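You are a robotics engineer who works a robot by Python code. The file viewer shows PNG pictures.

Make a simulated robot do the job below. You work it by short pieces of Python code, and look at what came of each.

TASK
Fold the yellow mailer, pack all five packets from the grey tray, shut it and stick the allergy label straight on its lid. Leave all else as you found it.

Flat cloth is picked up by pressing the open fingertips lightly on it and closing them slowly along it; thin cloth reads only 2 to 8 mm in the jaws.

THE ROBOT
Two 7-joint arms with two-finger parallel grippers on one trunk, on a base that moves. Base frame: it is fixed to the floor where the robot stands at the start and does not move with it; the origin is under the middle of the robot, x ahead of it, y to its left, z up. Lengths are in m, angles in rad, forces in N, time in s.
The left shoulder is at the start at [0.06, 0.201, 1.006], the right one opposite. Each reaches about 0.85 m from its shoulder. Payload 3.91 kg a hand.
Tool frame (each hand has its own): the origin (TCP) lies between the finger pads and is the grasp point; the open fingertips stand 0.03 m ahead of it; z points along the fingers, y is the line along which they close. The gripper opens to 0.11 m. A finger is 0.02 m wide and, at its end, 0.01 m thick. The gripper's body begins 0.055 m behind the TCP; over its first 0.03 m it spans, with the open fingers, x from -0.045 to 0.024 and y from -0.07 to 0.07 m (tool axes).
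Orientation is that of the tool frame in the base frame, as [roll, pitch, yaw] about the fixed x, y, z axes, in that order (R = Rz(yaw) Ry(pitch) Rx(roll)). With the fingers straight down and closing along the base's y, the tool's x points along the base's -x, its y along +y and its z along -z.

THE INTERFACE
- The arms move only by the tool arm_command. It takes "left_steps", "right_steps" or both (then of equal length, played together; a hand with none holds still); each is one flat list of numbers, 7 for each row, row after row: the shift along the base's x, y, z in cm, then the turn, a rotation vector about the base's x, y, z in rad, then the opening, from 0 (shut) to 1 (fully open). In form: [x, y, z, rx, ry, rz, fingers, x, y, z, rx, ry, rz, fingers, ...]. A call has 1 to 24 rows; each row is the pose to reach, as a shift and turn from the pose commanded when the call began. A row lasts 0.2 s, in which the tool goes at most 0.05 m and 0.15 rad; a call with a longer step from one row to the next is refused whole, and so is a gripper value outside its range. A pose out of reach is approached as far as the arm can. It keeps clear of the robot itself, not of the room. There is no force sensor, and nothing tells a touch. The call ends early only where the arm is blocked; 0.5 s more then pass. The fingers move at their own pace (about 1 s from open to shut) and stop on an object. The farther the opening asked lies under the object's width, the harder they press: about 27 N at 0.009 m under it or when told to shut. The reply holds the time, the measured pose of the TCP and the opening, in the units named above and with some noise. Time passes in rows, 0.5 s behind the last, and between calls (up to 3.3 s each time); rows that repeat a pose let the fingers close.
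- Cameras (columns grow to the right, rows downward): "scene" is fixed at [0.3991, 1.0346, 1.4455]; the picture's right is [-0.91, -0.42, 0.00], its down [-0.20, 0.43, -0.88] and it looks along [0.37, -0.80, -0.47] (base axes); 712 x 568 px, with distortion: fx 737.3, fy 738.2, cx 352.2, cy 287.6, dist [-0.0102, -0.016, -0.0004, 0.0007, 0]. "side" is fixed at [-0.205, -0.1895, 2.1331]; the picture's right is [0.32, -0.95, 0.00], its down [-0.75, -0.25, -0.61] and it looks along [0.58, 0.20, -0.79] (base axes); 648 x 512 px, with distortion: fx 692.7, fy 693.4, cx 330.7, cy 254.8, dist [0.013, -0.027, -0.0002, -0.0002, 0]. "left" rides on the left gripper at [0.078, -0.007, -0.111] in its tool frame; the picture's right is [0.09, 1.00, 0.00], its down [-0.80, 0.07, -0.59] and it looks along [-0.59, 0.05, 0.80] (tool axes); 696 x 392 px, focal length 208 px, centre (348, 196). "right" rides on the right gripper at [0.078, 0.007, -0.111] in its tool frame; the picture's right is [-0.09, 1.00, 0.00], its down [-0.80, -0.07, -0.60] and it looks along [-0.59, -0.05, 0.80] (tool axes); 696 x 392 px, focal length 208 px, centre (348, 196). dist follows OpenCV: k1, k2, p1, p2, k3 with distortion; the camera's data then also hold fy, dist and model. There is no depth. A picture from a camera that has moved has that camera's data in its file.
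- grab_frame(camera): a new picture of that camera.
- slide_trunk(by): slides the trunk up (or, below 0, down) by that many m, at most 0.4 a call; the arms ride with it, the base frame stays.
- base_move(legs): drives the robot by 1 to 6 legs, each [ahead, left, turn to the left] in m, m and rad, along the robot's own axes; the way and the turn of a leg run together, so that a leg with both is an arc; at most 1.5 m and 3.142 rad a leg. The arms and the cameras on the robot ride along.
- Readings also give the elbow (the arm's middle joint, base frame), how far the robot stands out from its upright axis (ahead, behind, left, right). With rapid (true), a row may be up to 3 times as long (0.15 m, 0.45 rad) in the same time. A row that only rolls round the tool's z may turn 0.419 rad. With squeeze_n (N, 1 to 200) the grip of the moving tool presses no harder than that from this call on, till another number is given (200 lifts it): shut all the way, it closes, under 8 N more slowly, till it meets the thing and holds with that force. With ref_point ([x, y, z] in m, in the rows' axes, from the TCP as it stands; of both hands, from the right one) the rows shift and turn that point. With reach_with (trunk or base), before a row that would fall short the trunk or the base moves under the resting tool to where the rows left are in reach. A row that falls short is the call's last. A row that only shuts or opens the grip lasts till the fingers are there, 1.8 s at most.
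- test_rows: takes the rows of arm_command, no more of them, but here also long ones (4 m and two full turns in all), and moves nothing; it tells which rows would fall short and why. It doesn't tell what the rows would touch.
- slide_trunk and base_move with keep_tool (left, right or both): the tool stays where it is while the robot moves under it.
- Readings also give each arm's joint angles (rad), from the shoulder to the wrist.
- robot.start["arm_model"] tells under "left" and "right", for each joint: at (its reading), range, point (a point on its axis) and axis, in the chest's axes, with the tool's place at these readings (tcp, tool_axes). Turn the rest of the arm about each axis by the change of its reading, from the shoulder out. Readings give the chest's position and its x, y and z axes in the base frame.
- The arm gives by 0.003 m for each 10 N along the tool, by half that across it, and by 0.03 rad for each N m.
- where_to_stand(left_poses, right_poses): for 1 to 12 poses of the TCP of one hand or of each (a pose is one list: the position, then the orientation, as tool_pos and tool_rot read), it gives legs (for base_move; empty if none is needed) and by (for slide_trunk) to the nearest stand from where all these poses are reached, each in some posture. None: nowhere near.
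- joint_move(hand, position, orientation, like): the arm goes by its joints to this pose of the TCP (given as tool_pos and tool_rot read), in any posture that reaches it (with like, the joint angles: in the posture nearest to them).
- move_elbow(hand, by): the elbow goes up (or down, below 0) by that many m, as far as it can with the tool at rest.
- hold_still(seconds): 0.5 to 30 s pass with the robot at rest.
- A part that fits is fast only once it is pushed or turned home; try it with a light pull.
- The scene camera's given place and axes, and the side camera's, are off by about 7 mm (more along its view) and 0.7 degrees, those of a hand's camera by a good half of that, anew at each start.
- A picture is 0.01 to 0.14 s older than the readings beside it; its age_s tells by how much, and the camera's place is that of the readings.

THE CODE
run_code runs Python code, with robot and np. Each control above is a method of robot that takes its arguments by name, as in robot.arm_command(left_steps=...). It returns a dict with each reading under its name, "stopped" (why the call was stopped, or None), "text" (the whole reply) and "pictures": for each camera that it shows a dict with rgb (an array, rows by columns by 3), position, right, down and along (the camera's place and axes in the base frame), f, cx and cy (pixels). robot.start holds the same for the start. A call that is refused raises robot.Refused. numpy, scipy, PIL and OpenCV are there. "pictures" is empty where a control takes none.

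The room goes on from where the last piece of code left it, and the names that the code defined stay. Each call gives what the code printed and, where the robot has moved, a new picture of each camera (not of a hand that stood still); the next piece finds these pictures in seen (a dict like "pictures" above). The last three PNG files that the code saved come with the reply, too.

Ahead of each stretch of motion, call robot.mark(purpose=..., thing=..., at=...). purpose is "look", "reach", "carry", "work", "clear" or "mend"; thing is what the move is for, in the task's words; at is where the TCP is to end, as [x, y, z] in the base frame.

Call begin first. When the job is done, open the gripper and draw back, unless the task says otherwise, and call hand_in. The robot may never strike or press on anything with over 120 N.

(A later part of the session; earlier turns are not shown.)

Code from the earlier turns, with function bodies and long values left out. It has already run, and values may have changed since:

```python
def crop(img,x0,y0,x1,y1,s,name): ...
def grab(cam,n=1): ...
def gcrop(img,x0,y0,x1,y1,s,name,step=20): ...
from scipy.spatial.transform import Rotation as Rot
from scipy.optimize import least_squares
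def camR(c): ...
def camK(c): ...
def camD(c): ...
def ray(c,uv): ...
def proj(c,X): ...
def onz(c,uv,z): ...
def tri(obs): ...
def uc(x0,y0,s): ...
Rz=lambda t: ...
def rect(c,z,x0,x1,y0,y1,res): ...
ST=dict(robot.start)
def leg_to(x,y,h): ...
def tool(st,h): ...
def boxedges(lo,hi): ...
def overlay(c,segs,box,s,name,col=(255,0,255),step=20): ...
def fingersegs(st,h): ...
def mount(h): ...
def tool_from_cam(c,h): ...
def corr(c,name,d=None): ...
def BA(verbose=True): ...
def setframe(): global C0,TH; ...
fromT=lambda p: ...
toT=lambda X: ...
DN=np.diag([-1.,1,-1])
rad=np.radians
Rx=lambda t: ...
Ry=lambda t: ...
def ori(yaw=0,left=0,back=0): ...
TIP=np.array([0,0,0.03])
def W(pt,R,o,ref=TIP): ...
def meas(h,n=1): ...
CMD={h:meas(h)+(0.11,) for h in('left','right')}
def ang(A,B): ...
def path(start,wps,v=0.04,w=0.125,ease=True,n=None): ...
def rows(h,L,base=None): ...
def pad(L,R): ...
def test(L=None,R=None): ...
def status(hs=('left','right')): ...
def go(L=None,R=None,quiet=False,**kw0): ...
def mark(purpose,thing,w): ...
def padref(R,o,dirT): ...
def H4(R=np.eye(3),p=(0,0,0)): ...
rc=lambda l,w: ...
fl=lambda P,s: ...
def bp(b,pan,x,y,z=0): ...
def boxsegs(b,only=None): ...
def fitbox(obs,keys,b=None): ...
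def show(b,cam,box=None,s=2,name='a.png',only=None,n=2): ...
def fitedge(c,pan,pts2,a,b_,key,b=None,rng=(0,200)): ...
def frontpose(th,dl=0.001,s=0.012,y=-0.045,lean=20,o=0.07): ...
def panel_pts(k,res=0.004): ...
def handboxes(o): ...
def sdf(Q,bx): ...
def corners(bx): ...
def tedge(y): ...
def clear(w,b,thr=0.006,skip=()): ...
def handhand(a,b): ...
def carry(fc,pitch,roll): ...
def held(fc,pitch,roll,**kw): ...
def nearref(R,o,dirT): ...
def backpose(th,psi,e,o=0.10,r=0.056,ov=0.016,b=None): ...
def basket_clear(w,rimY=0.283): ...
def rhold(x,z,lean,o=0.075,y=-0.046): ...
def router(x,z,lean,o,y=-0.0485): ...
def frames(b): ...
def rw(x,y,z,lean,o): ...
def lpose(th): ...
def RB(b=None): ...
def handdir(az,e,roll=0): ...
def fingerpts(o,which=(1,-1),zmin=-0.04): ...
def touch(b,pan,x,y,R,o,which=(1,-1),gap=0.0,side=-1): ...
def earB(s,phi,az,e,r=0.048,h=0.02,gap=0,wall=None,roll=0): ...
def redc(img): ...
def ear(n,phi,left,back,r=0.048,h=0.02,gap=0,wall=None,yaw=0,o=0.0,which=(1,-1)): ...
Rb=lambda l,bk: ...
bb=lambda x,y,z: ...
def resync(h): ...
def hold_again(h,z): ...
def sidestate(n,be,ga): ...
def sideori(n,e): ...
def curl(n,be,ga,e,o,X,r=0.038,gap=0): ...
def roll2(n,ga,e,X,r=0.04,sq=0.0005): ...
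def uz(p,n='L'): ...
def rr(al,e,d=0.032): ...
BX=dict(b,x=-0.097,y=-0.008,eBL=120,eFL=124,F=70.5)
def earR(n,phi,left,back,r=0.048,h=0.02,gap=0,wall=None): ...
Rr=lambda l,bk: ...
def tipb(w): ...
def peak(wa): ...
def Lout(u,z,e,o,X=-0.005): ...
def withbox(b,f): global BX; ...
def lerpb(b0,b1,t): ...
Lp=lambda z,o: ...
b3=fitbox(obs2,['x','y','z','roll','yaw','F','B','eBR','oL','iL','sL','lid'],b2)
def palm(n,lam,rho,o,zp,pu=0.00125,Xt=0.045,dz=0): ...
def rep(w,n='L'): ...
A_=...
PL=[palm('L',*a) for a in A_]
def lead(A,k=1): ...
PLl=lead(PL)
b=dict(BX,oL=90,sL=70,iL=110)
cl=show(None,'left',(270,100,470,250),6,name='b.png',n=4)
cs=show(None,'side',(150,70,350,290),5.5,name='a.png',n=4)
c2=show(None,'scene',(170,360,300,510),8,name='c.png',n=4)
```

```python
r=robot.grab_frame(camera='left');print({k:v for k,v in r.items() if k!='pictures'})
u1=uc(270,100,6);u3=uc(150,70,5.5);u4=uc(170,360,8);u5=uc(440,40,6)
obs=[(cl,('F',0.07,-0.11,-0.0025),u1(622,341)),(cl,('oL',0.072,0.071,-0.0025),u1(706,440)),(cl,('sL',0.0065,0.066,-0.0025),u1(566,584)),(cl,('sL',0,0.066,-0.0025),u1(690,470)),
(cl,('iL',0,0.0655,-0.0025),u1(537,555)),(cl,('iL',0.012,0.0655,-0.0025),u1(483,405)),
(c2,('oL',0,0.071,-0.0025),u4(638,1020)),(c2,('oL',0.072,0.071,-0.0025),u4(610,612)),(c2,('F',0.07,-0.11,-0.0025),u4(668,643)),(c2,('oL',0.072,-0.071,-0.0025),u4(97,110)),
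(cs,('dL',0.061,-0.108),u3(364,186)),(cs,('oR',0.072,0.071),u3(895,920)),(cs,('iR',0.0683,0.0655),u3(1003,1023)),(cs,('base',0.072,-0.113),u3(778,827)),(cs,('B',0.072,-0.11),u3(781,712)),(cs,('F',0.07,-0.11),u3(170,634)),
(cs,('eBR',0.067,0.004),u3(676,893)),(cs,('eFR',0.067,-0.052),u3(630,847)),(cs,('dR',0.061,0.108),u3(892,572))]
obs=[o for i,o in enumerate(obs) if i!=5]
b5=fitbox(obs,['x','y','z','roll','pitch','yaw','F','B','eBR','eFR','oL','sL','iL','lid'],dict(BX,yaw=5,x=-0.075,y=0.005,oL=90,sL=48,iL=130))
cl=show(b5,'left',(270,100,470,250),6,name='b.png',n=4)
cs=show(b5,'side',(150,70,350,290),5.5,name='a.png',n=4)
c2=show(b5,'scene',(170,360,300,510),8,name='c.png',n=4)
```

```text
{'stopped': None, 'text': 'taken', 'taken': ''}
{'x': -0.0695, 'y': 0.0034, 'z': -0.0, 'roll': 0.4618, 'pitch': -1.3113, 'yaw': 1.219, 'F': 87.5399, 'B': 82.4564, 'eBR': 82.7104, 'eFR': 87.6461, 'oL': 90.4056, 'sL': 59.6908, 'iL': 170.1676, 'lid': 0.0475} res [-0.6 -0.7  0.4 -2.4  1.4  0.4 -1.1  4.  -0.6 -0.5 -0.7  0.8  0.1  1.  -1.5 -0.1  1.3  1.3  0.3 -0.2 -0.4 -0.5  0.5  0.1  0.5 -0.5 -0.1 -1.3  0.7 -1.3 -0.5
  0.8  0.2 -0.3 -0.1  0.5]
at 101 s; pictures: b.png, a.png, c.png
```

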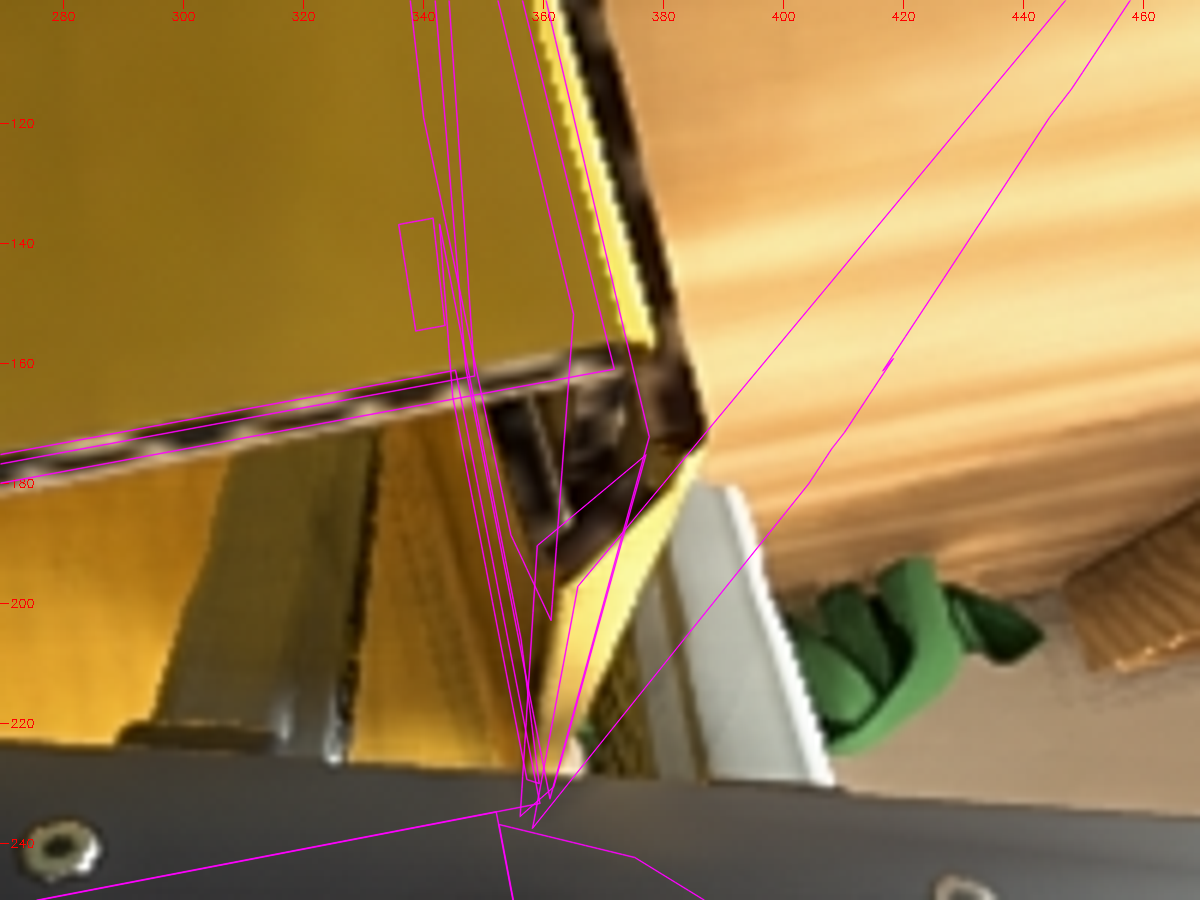

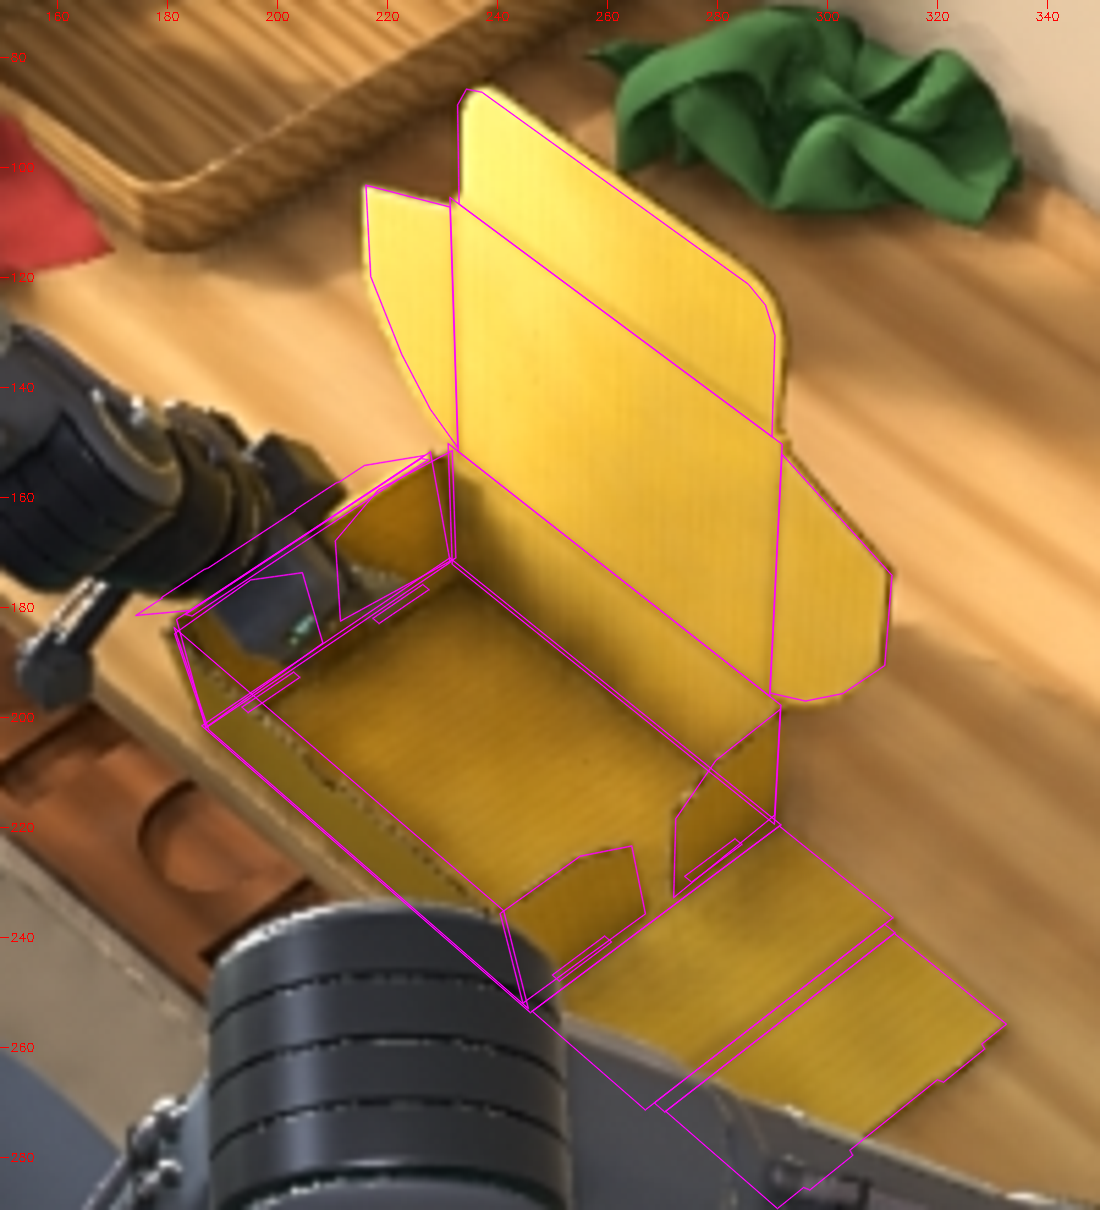

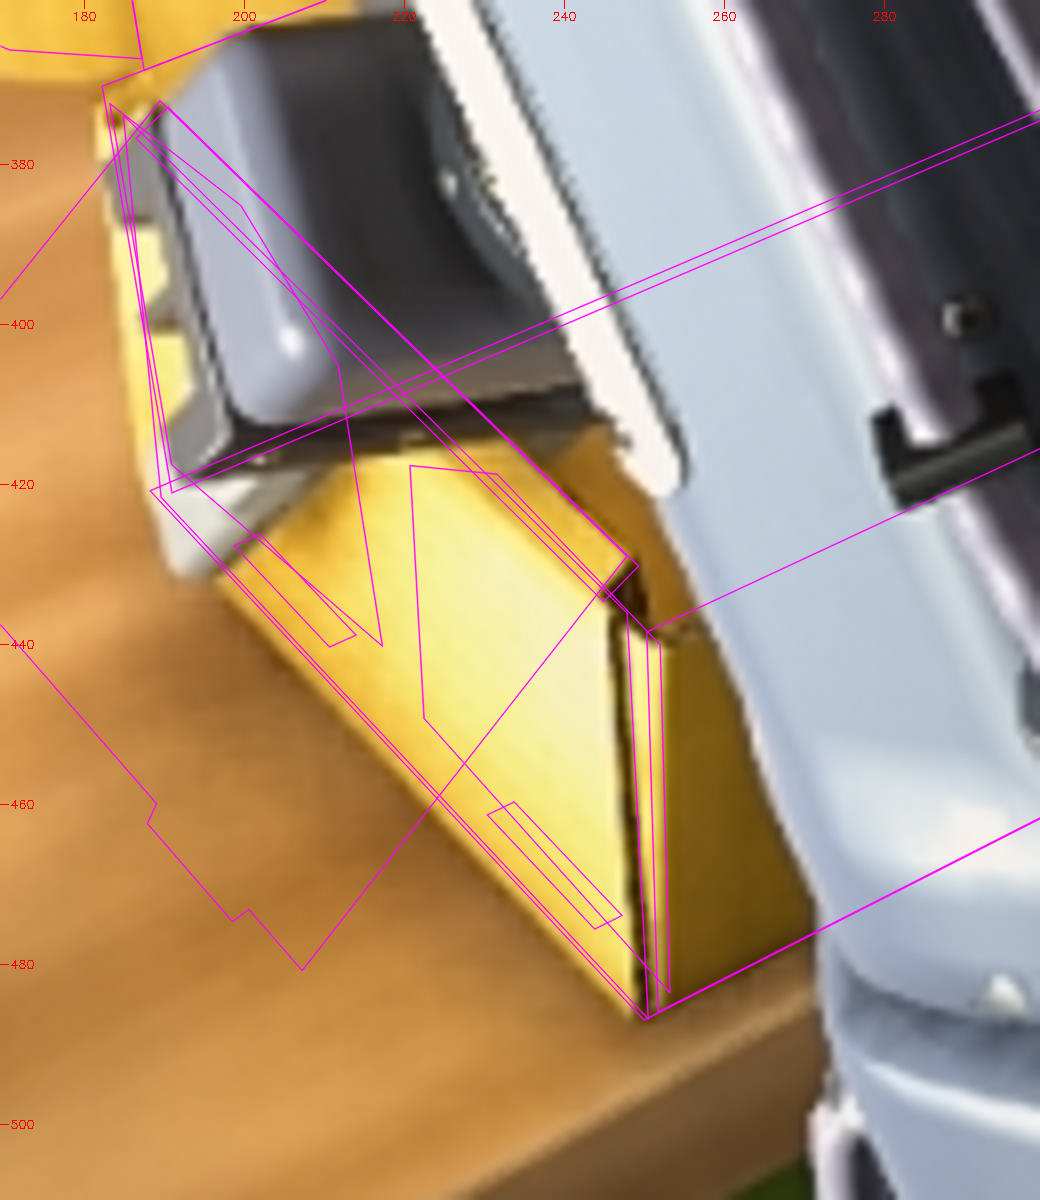

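```python
obs2=obs+[(cs,('iL',0.0683,-0.0655,-0.0025),u3(462,581))]
b5=fitbox(obs2,['x','y','yaw','F','B','eBR','eFR','oL','sL','iL','lid'],dict(b5,sL=55,iL=118,z=0,roll=0,pitch=0))
BX.update(b5)
p,R=meas('left')
print('meas',rep((p,R,0.0235)),np.round(Rot.from_matrix(RB().T@R@(Rx(rad(15))@Ry(-rad(38))@DN).T).as_rotvec(degrees=True),1))
print('cmd ',rep(CMD['left']))
print('apex',uz(bp(BX,'sL',0.0065,0,-0.0025)),'foot',uz(bp(BX,'iL',0.071,0,-0.00125)))
for zp in(0.008,0.0,-0.013): print(rep(palm('L',38,15,0.0232,zp,0.0015,0.026)))
```

```text
{'x': -0.0717, 'y': 0.0029, 'yaw': 1.5003, 'F': 87.0928, 'B': 81.7938, 'eBR': 81.9296, 'eFR': 86.6975, 'oL': 90.1305, 'sL': 68.3574, 'iL': 102.4499, 'lid': 1.6044} res [-0.1 -0.3  2.5 -1.4  0.2 -0.6  0.2  5.3 -2.2  2.5  1.2  1.3  0.4  1.  -0.5 -0.   1.3  3.7  0.1  0.5 -0.8 -0.2  0.3  0.2  0.   0.1  0.  -1.4  0.1 -1.1 -0.5
  0.8  0.2 -0.3  0.1 -0.  -0.6  0.3]
meas ('in', array([ 0.021, -0.012,  0.019]), 'inlow', np.float64(0.017), 'out', array([0.023, 0.011, 0.025]), 'palm', array([-0.042, -0.009,  0.079])) [-0.7  0.1 -5.6]
cmd  ('in', array([ 0.021, -0.011,  0.018]), 'inlow', np.float64(0.015), 'out', array([0.023, 0.009, 0.023]), 'palm', array([-0.042, -0.01 ,  0.077]))
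apex [-0.    -0.006  0.074] foot [-0.    -0.017  0.003]
('in', array([ 0.018, -0.008,  0.017]), 'inlow', np.float64(0.015), 'out', array([0.018, 0.015, 0.023]), 'palm', array([-0.045, -0.012,  0.077]))
('in', array([ 0.018, -0.006,  0.01 ]), 'inlow', np.float64(0.007), 'out', array([0.018, 0.017, 0.016]), 'palm', array([-0.045, -0.01 ,  0.069]))
('in', array([ 0.018, -0.002, -0.003]), 'inlow', np.float64(-0.006), 'out', array([0.018, 0.02 , 0.003]), 'palm', array([-0.045, -0.006,  0.056]))
at 101 s; pictures: none, as the robot has not moved
```

```python
p,R,o=CMD['left']
wA=(p+[0,0,-0.005],R,0.0215)
wB=palm('L',38,15,0.0232,0.002,0.0015,0.028);wB=(wB[0],wB[1],0.017)
mid_=path(wA,[wB],n=2,ease=False)
PP_=[wA,(*mid_[0][:2],0.017),wB,wB]
mark('mend','press the left inner wall of the mailer out against the ears',wB)
ok=go(PP_,None)
cl=show(None,'left',(270,100,470,250),6,name='b.png',n=4)
cs=show(dict(BX,sL=80,iL=100),'side',(150,130,310,260),7,name='a.png',n=4)
c2=show(None,'scene',(170,360,300,510),6,name='c.png',n=4)
```

```text
t 101.7
left tip [-0.0451  0.1169  0.0228] err mm [ 1.6 -3.   2.3] rot [-0.022  0.003 -0.016] open 0.0201 q [-0.466, 0.346, -0.108, 2.389, -1.731, 0.684, 1.794] elb [-0.3   0.21  0.46]
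right tip [-0.1688 -0.3069  0.029 ] err mm [ 0.3 -0.3 -1. ] rot [-0.003 -0.006  0.   ] open 0.0 q [0.616, 0.201, 0.007, 2.094, 0.384, 1.087, -0.801] elb [-0.37 -0.4   0.44]
at 102 s; pictures: scene, left, side, b.png, a.png, c.png
```

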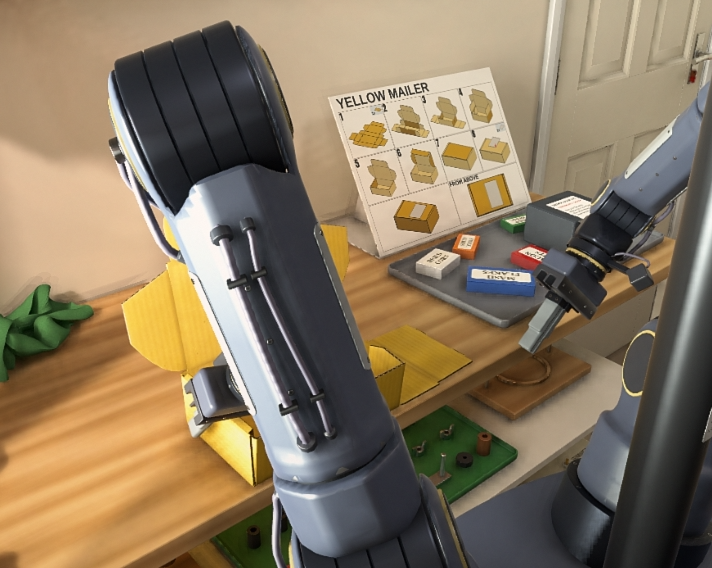

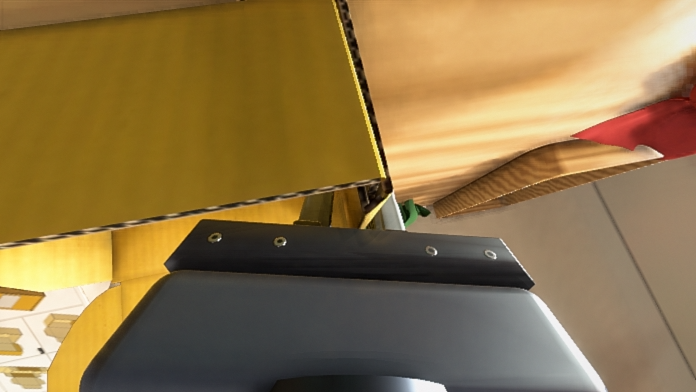

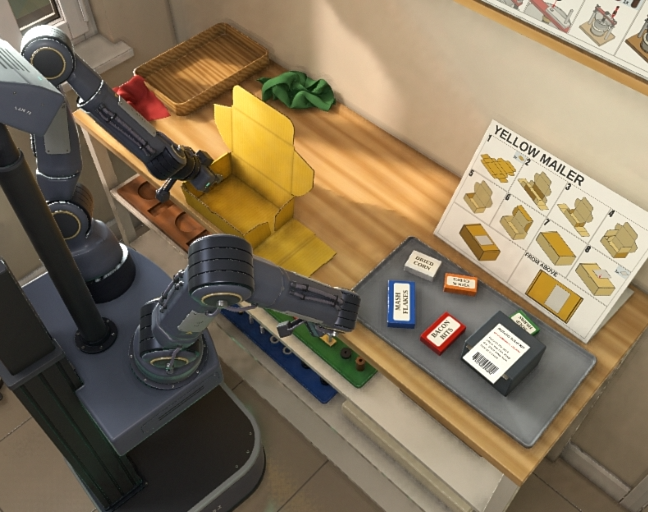

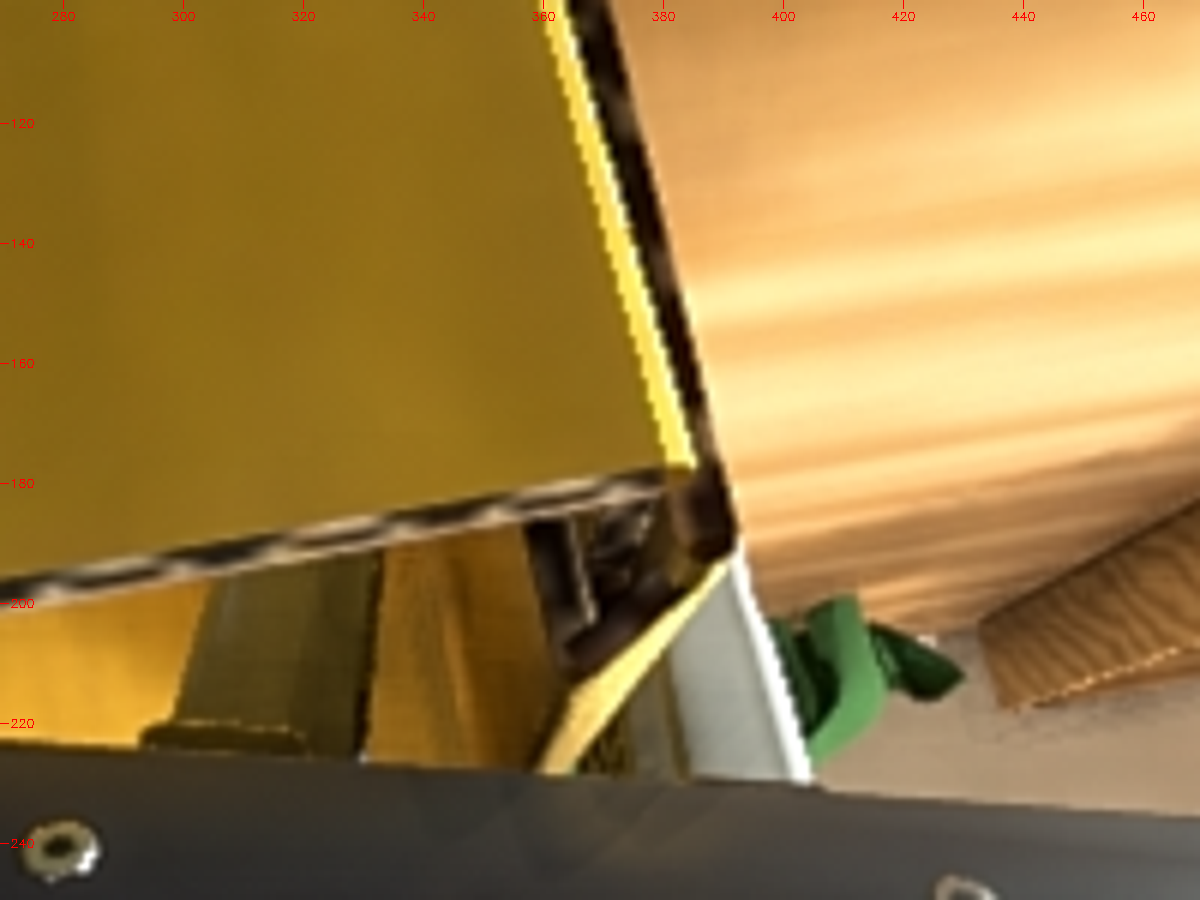

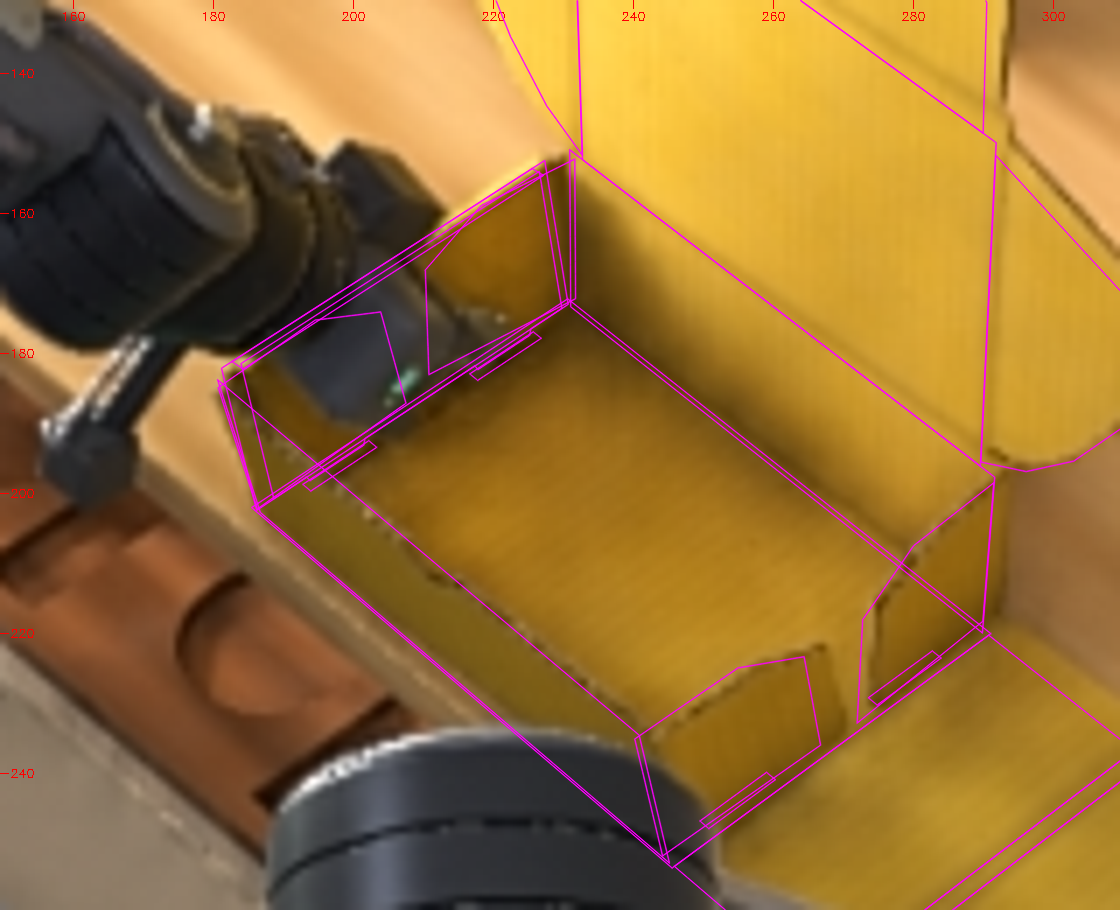

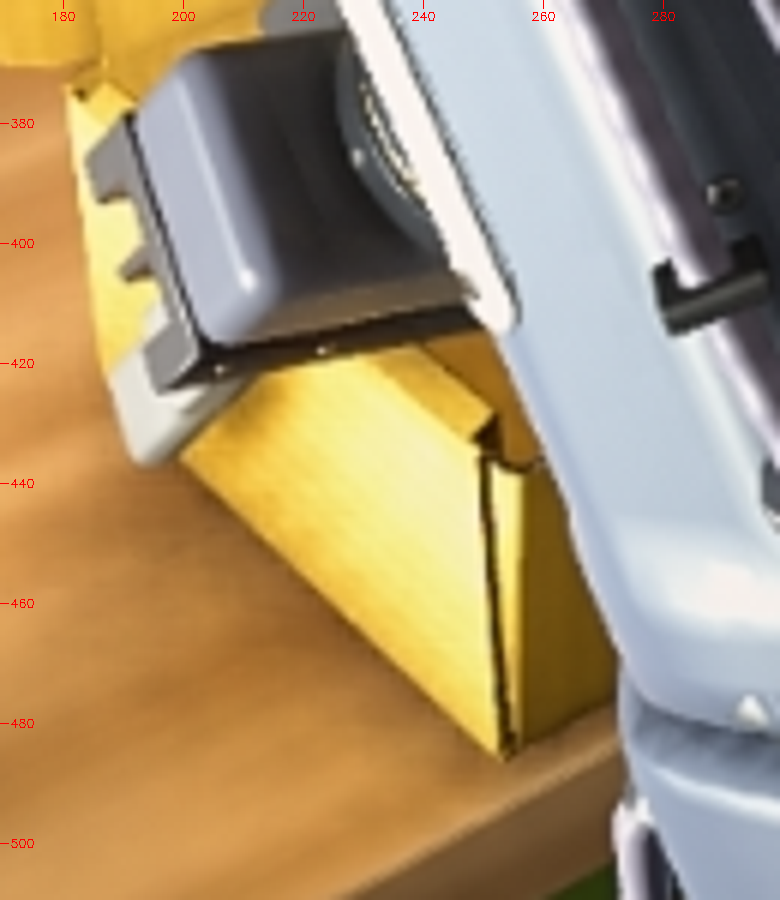

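```python
p,R,o=CMD['left']
PD=[(p+[0,0,-d],R,o) for d in(0.005,0.010,0.0135)]
mark('mend','press the top of the left inner wall down',PD[-1])
ok=go(PD,None)
cl=show(None,'left',(270,100,470,250),6,name='b.png',n=4)
cs=show(None,'side',(150,130,310,260),7,name='a.png',n=4)
c2=show(None,'scene',(170,360,300,510),6,name='c.png',n=4)
p,R=meas('left');print(rep((p,R,ST['left_opening'])))
```

```text
t 102.7
left tip [-0.047   0.1161  0.0181] err mm [-0.3 -3.8 11.1] rot [-0.03   0.027 -0.009] open 0.0207 q [-0.459, 0.36, -0.112, 2.377, -1.709, 0.665, 1.775] elb [-0.3   0.21  0.46]
right tip [-0.1713 -0.3061  0.0288] err mm [-2.2  0.6 -1.2] rot [-0.003 -0.007  0.001] open 0.0 q [0.616, 0.202, 0.007, 2.096, 0.384, 1.086, -0.803] elb [-0.37 -0.41  0.44]
('in', array([ 0.019, -0.008,  0.009]), 'inlow', np.float64(0.007), 'out', array([0.02 , 0.012, 0.014]), 'palm', array([-0.042, -0.011,  0.07 ]))
at 104 s; pictures: scene, left, side, b.png, a.png, c.png
```

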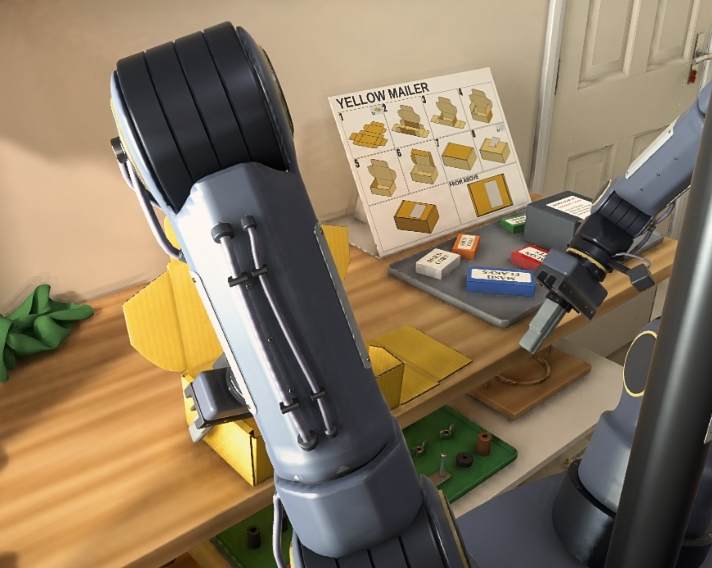

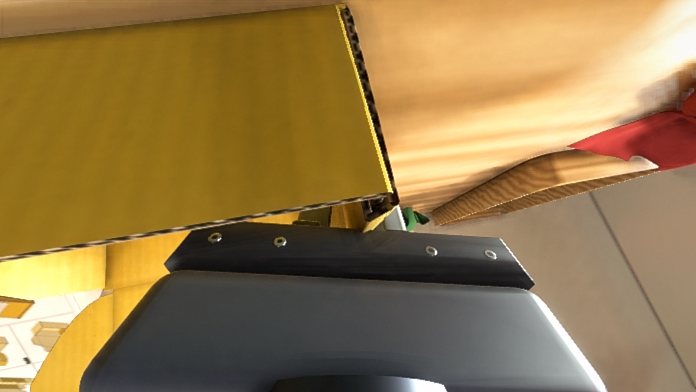

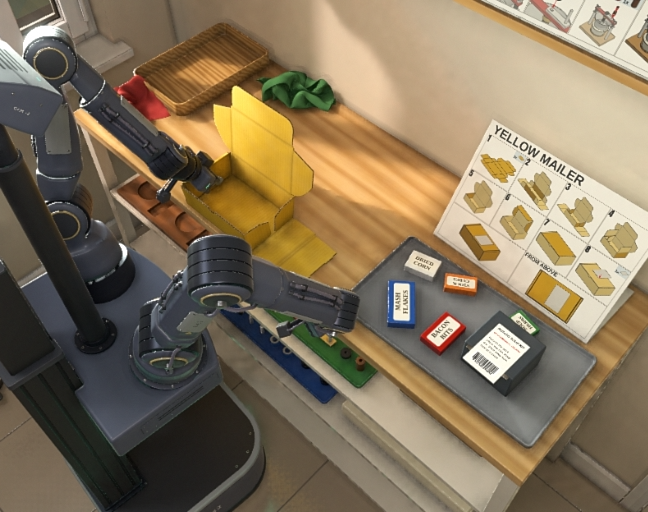

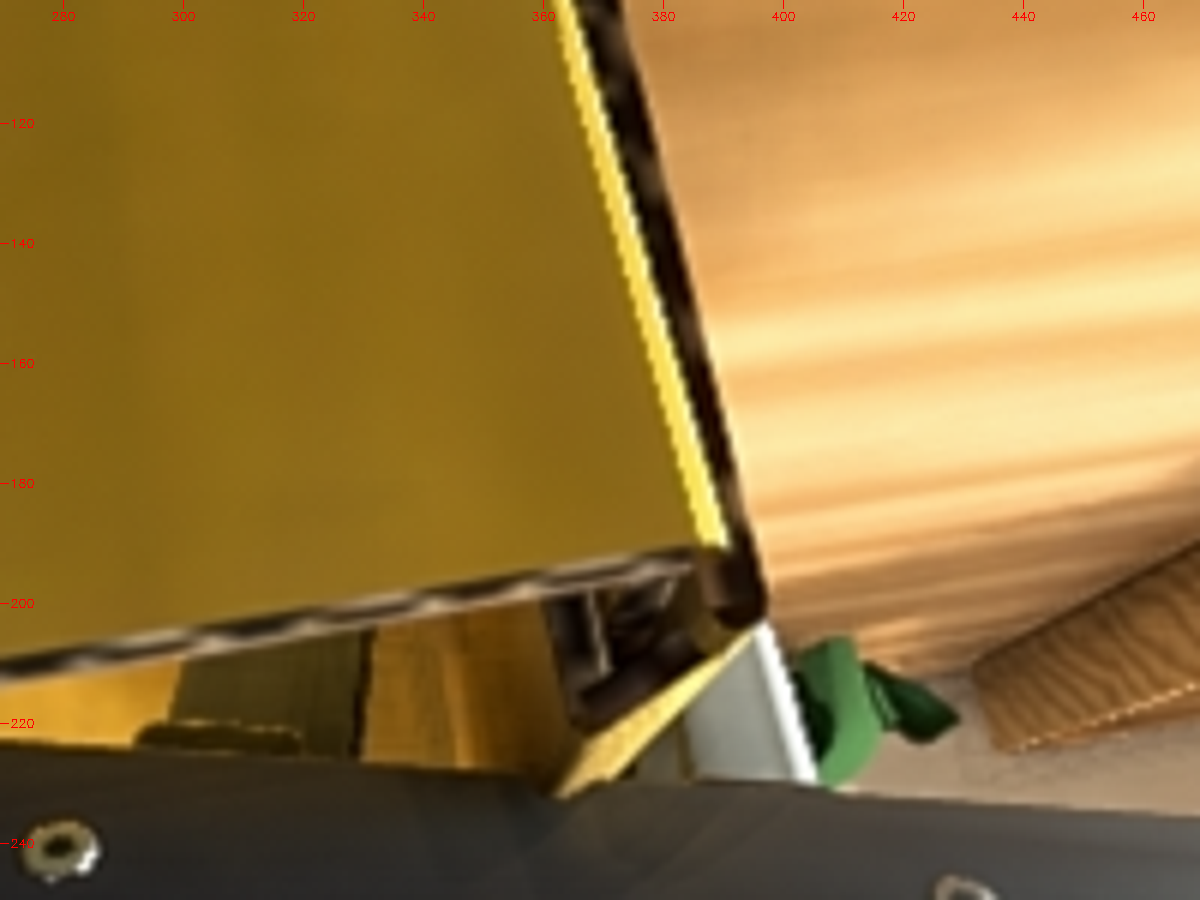

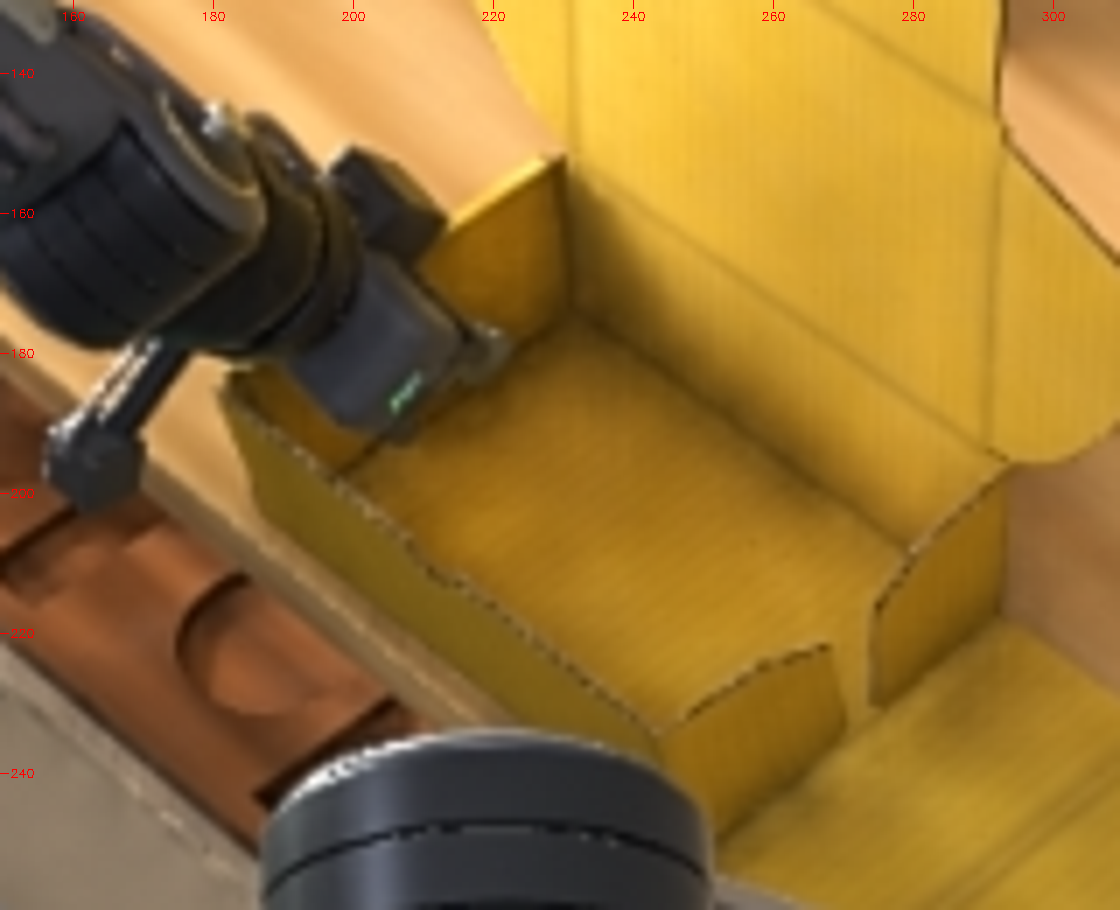

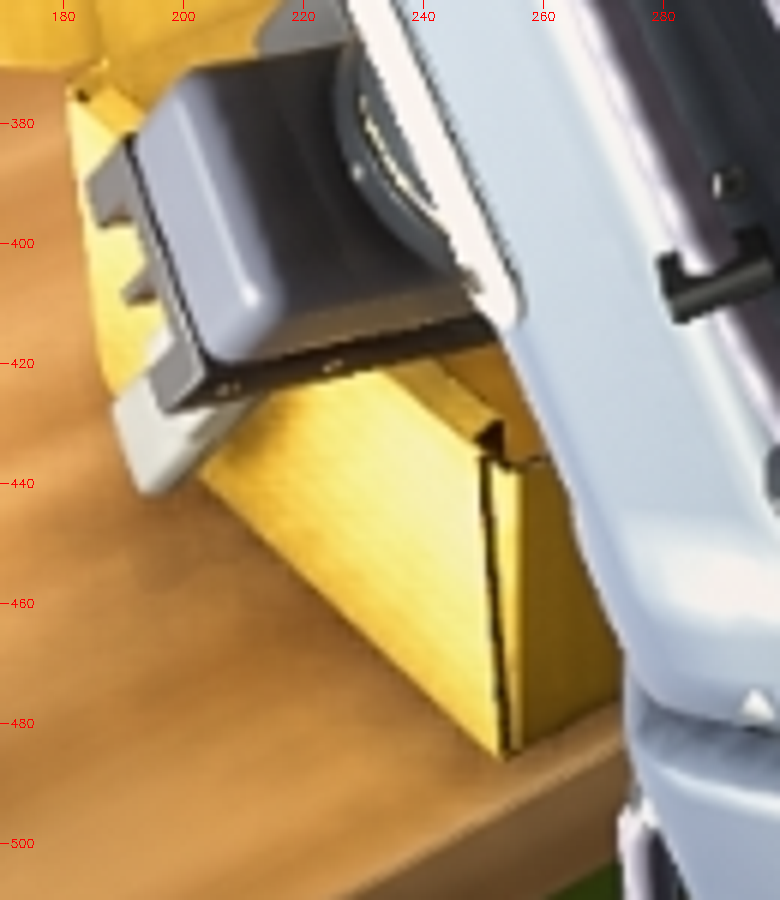

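```python
cr=show(None,'right',(380,60,600,230),6,name='c.png',n=4)
cs=show(None,'side',(160,130,340,290),7,name='a.png',n=4)
cl=show(None,'left',s=2,name='b.png',n=4)
```

```text
at 104 s; pictures: c.png, a.png, b.png
```

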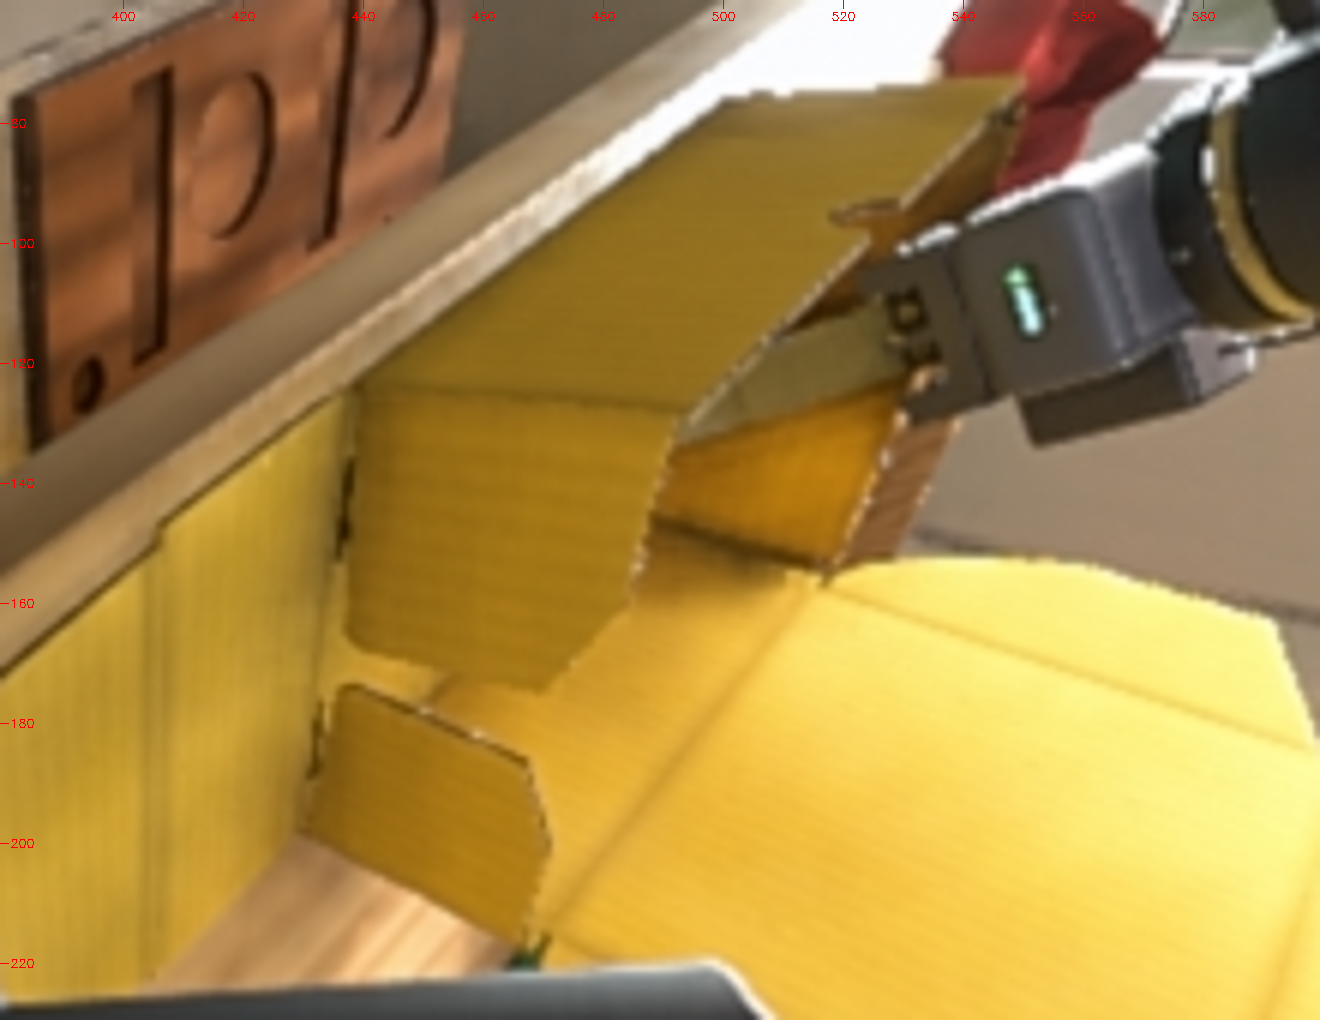

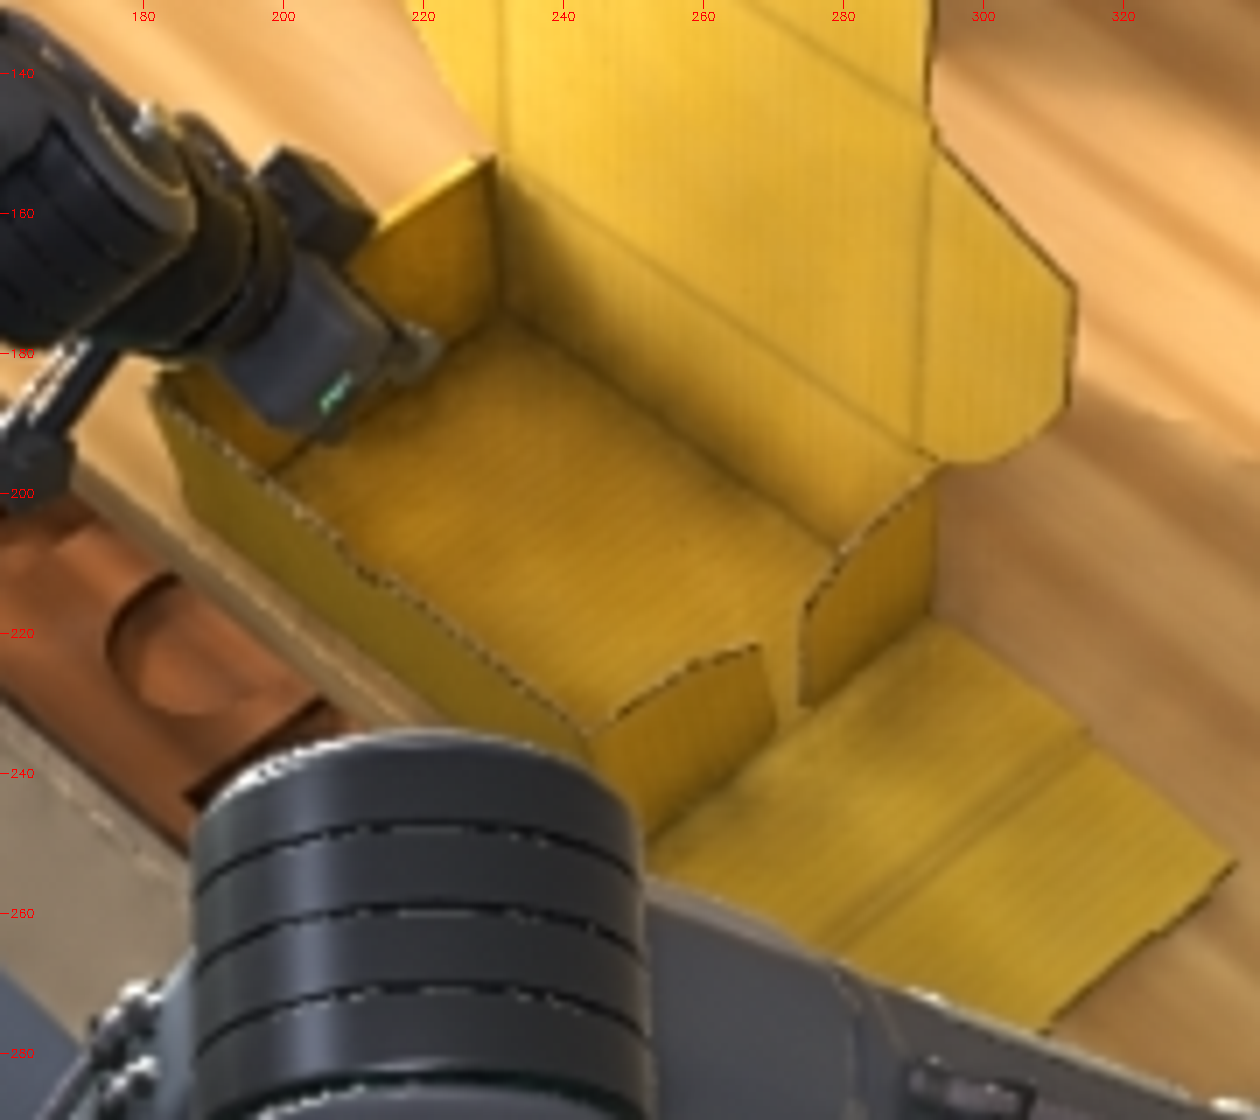

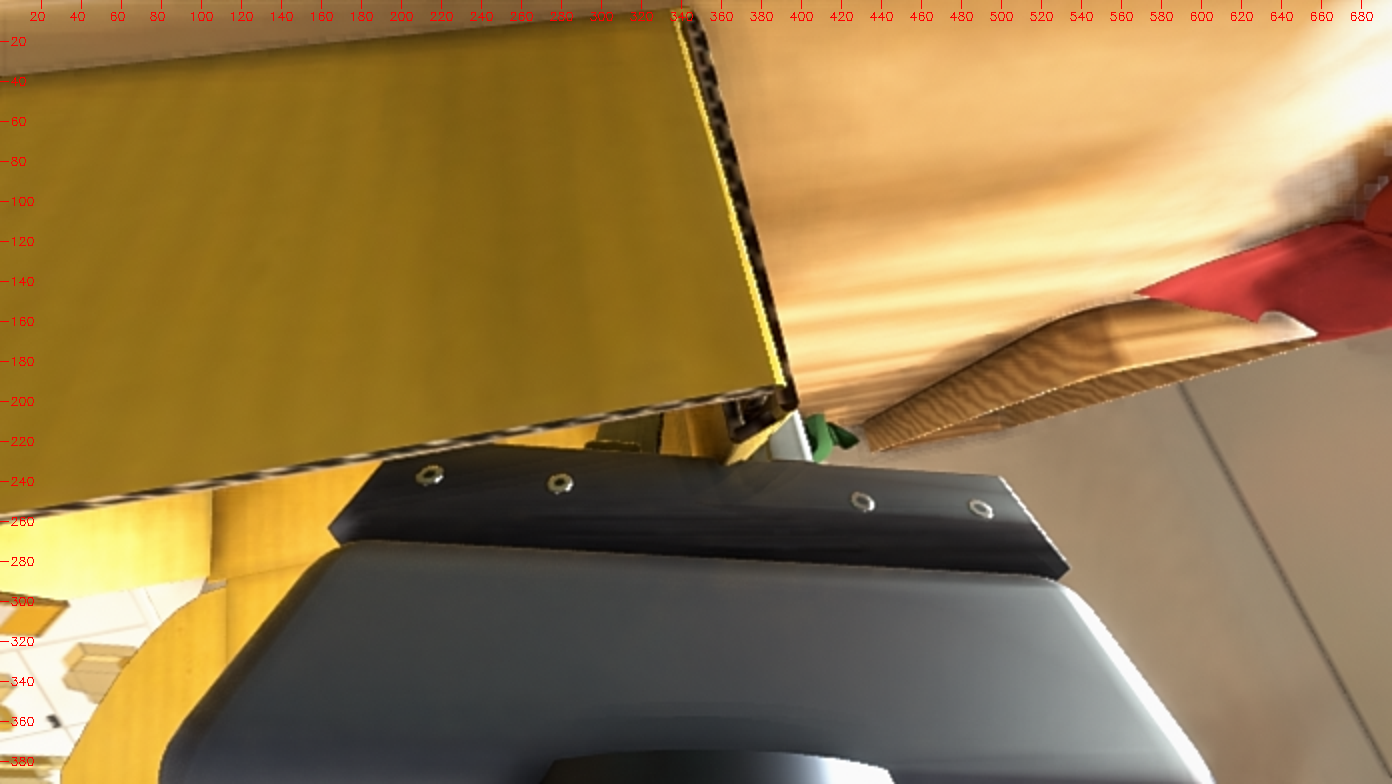

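```python
def fitbox2(obs,keys,b,sig=2.0):
    b=dict(b);cams=[];[cams.append(c) for c,_,_ in obs if not any(c is d for d in cams)]
    idx=[[i for i,d in enumerate(cams) if d is c][0] for c,_,_ in obs];n=len(keys)
    sc=np.array([0.001 if k in('x','y','z') else 1. for k in keys])
    def f(x):
        b_=dict(b,**dict(zip(keys,x[:n]*sc)));of=x[n:].reshape(-1,2)
        return np.concatenate([proj(c,fromT(bp(b_,*pt)))[0]+of[i]-uv for (c,pt,uv),i in zip(obs,idx)]+[x[n:]/sig])
    s=least_squares(f,np.r_[np.array([b.get(k,0) for k in keys])/sc,np.zeros(2*len(cams))],loss='soft_l1')
    sd=np.sqrt(np.diag(np.linalg.pinv(s.jac.T@s.jac)))*0.7
    b.update(zip(keys,map(float,s.x[:n]*sc)));print({k:(round(b[k],4),round(float(e),1)) for k,e in zip(keys,sd)},'\noff',np.round(s.x[n:],1),'res',np.round(s.fun[:2*len(obs)],1));return b
u1=uc(380,60,6);u3=uc(160,130,7);u2=uc(0,0,2)
T_=-0.0025
obs=[(cr,('oR',0,-0.071),u1(342,388)),(cr,('oR',0.072,-0.071),u1(160,522)),(cr,('oR',0,0.071),u1(300,835)),(cr,('eBR',0.067,0.004,T_),u1(340,686)),(cr,('eBR',0.067,0.052,T_),u1(527,762)),(cr,('eBR',0,0.068,T_),u1(524,948)),
(cr,('eFR',0.067,-0.004,T_),u1(348,640)),(cr,('eFR',0.067,-0.052,T_),u1(545,692)),(cr,('F',0.07,0.11,T_),u1(688,414)),(cr,('F',0.07,-0.11,T_),u1(1015,77)),(cr,('F',0,-0.11,T_),u1(722,97)),
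(cs,('oR',0.072,0.071),u3(1091,730)),(cs,('iR',0.0683,0.0655),u3(1239,861)),(cs,('base',0.072,-0.113),u3(932,619)),(cs,('B',0.072,-0.11),u3(938,468)),(cs,('F',0.07,-0.11),u3(153,396)),(cs,('F',0,-0.11,T_),u3(186,512)),
(cs,('eBR',0.067,0.004),u3(803,706)),(cs,('eBR',0.067,0.052),u3(803,613)),(cs,('eFR',0.067,-0.052),u3(760,646)),(cs,('eFR',0.067,-0.004),u3(776,724)),(cs,('dR',0.061,0.108),u3(1076,289)),
(cl,('F',0.07,-0.11,T_),u2(770,384)),(cl,('oL',0.072,0.071,T_),u2(798,406)),(cl,('oL',0,0.071,T_),u2(697,9)),(cl,('B',0.072,-0.11),u2(212,580))]
b6=fitbox2(obs,['x','y','yaw','F','B','eBR','eFR','oL','lid'],dict(BX,sL=67,iL=113))
cr=show(b6,'right',(380,60,600,230),6,name='c.png',n=4)
cl=show(b6,'left',(300,0,450,250),5,name='b.png',n=4)
```

```text
{'x': (-0.065, 0.4), 'y': (0.001, 0.6), 'yaw': (3.3958, 0.2), 'F': (86.0331, 0.5), 'B': (83.4229, 0.6), 'eBR': (84.71, 0.9), 'eFR': (87.0447, 1.2), 'oL': (89.9703, 0.2), 'lid': (0.9083, 1.5)} 
off [ 0.6 -1.7 -0.5  0.3  2.2 -2.1] res [ 0.9  0.9  0.6  2.3 -0.4 -0.5  0.6 -0.6 -0.6  0.5 -1.4 -0.1 -0.8 -0.4 -1.8 -0.5 -0.1  0.9  1.3  0.3  0.8 -1.4 -0.7  0.1 -0.3 -0.3  0.8 -0.1 -0.1 -0.5  0.4
 -1.5  1.3  1.2 -0.1  0.5  0.2 -0.7 -0.8 -0.3 -0.5  0.9  0.3  0.6  0.4 -1.6  0.2  1.8 -0.7  0.2 -0.4  0.2]
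at 104 s; pictures: c.png, b.png
```

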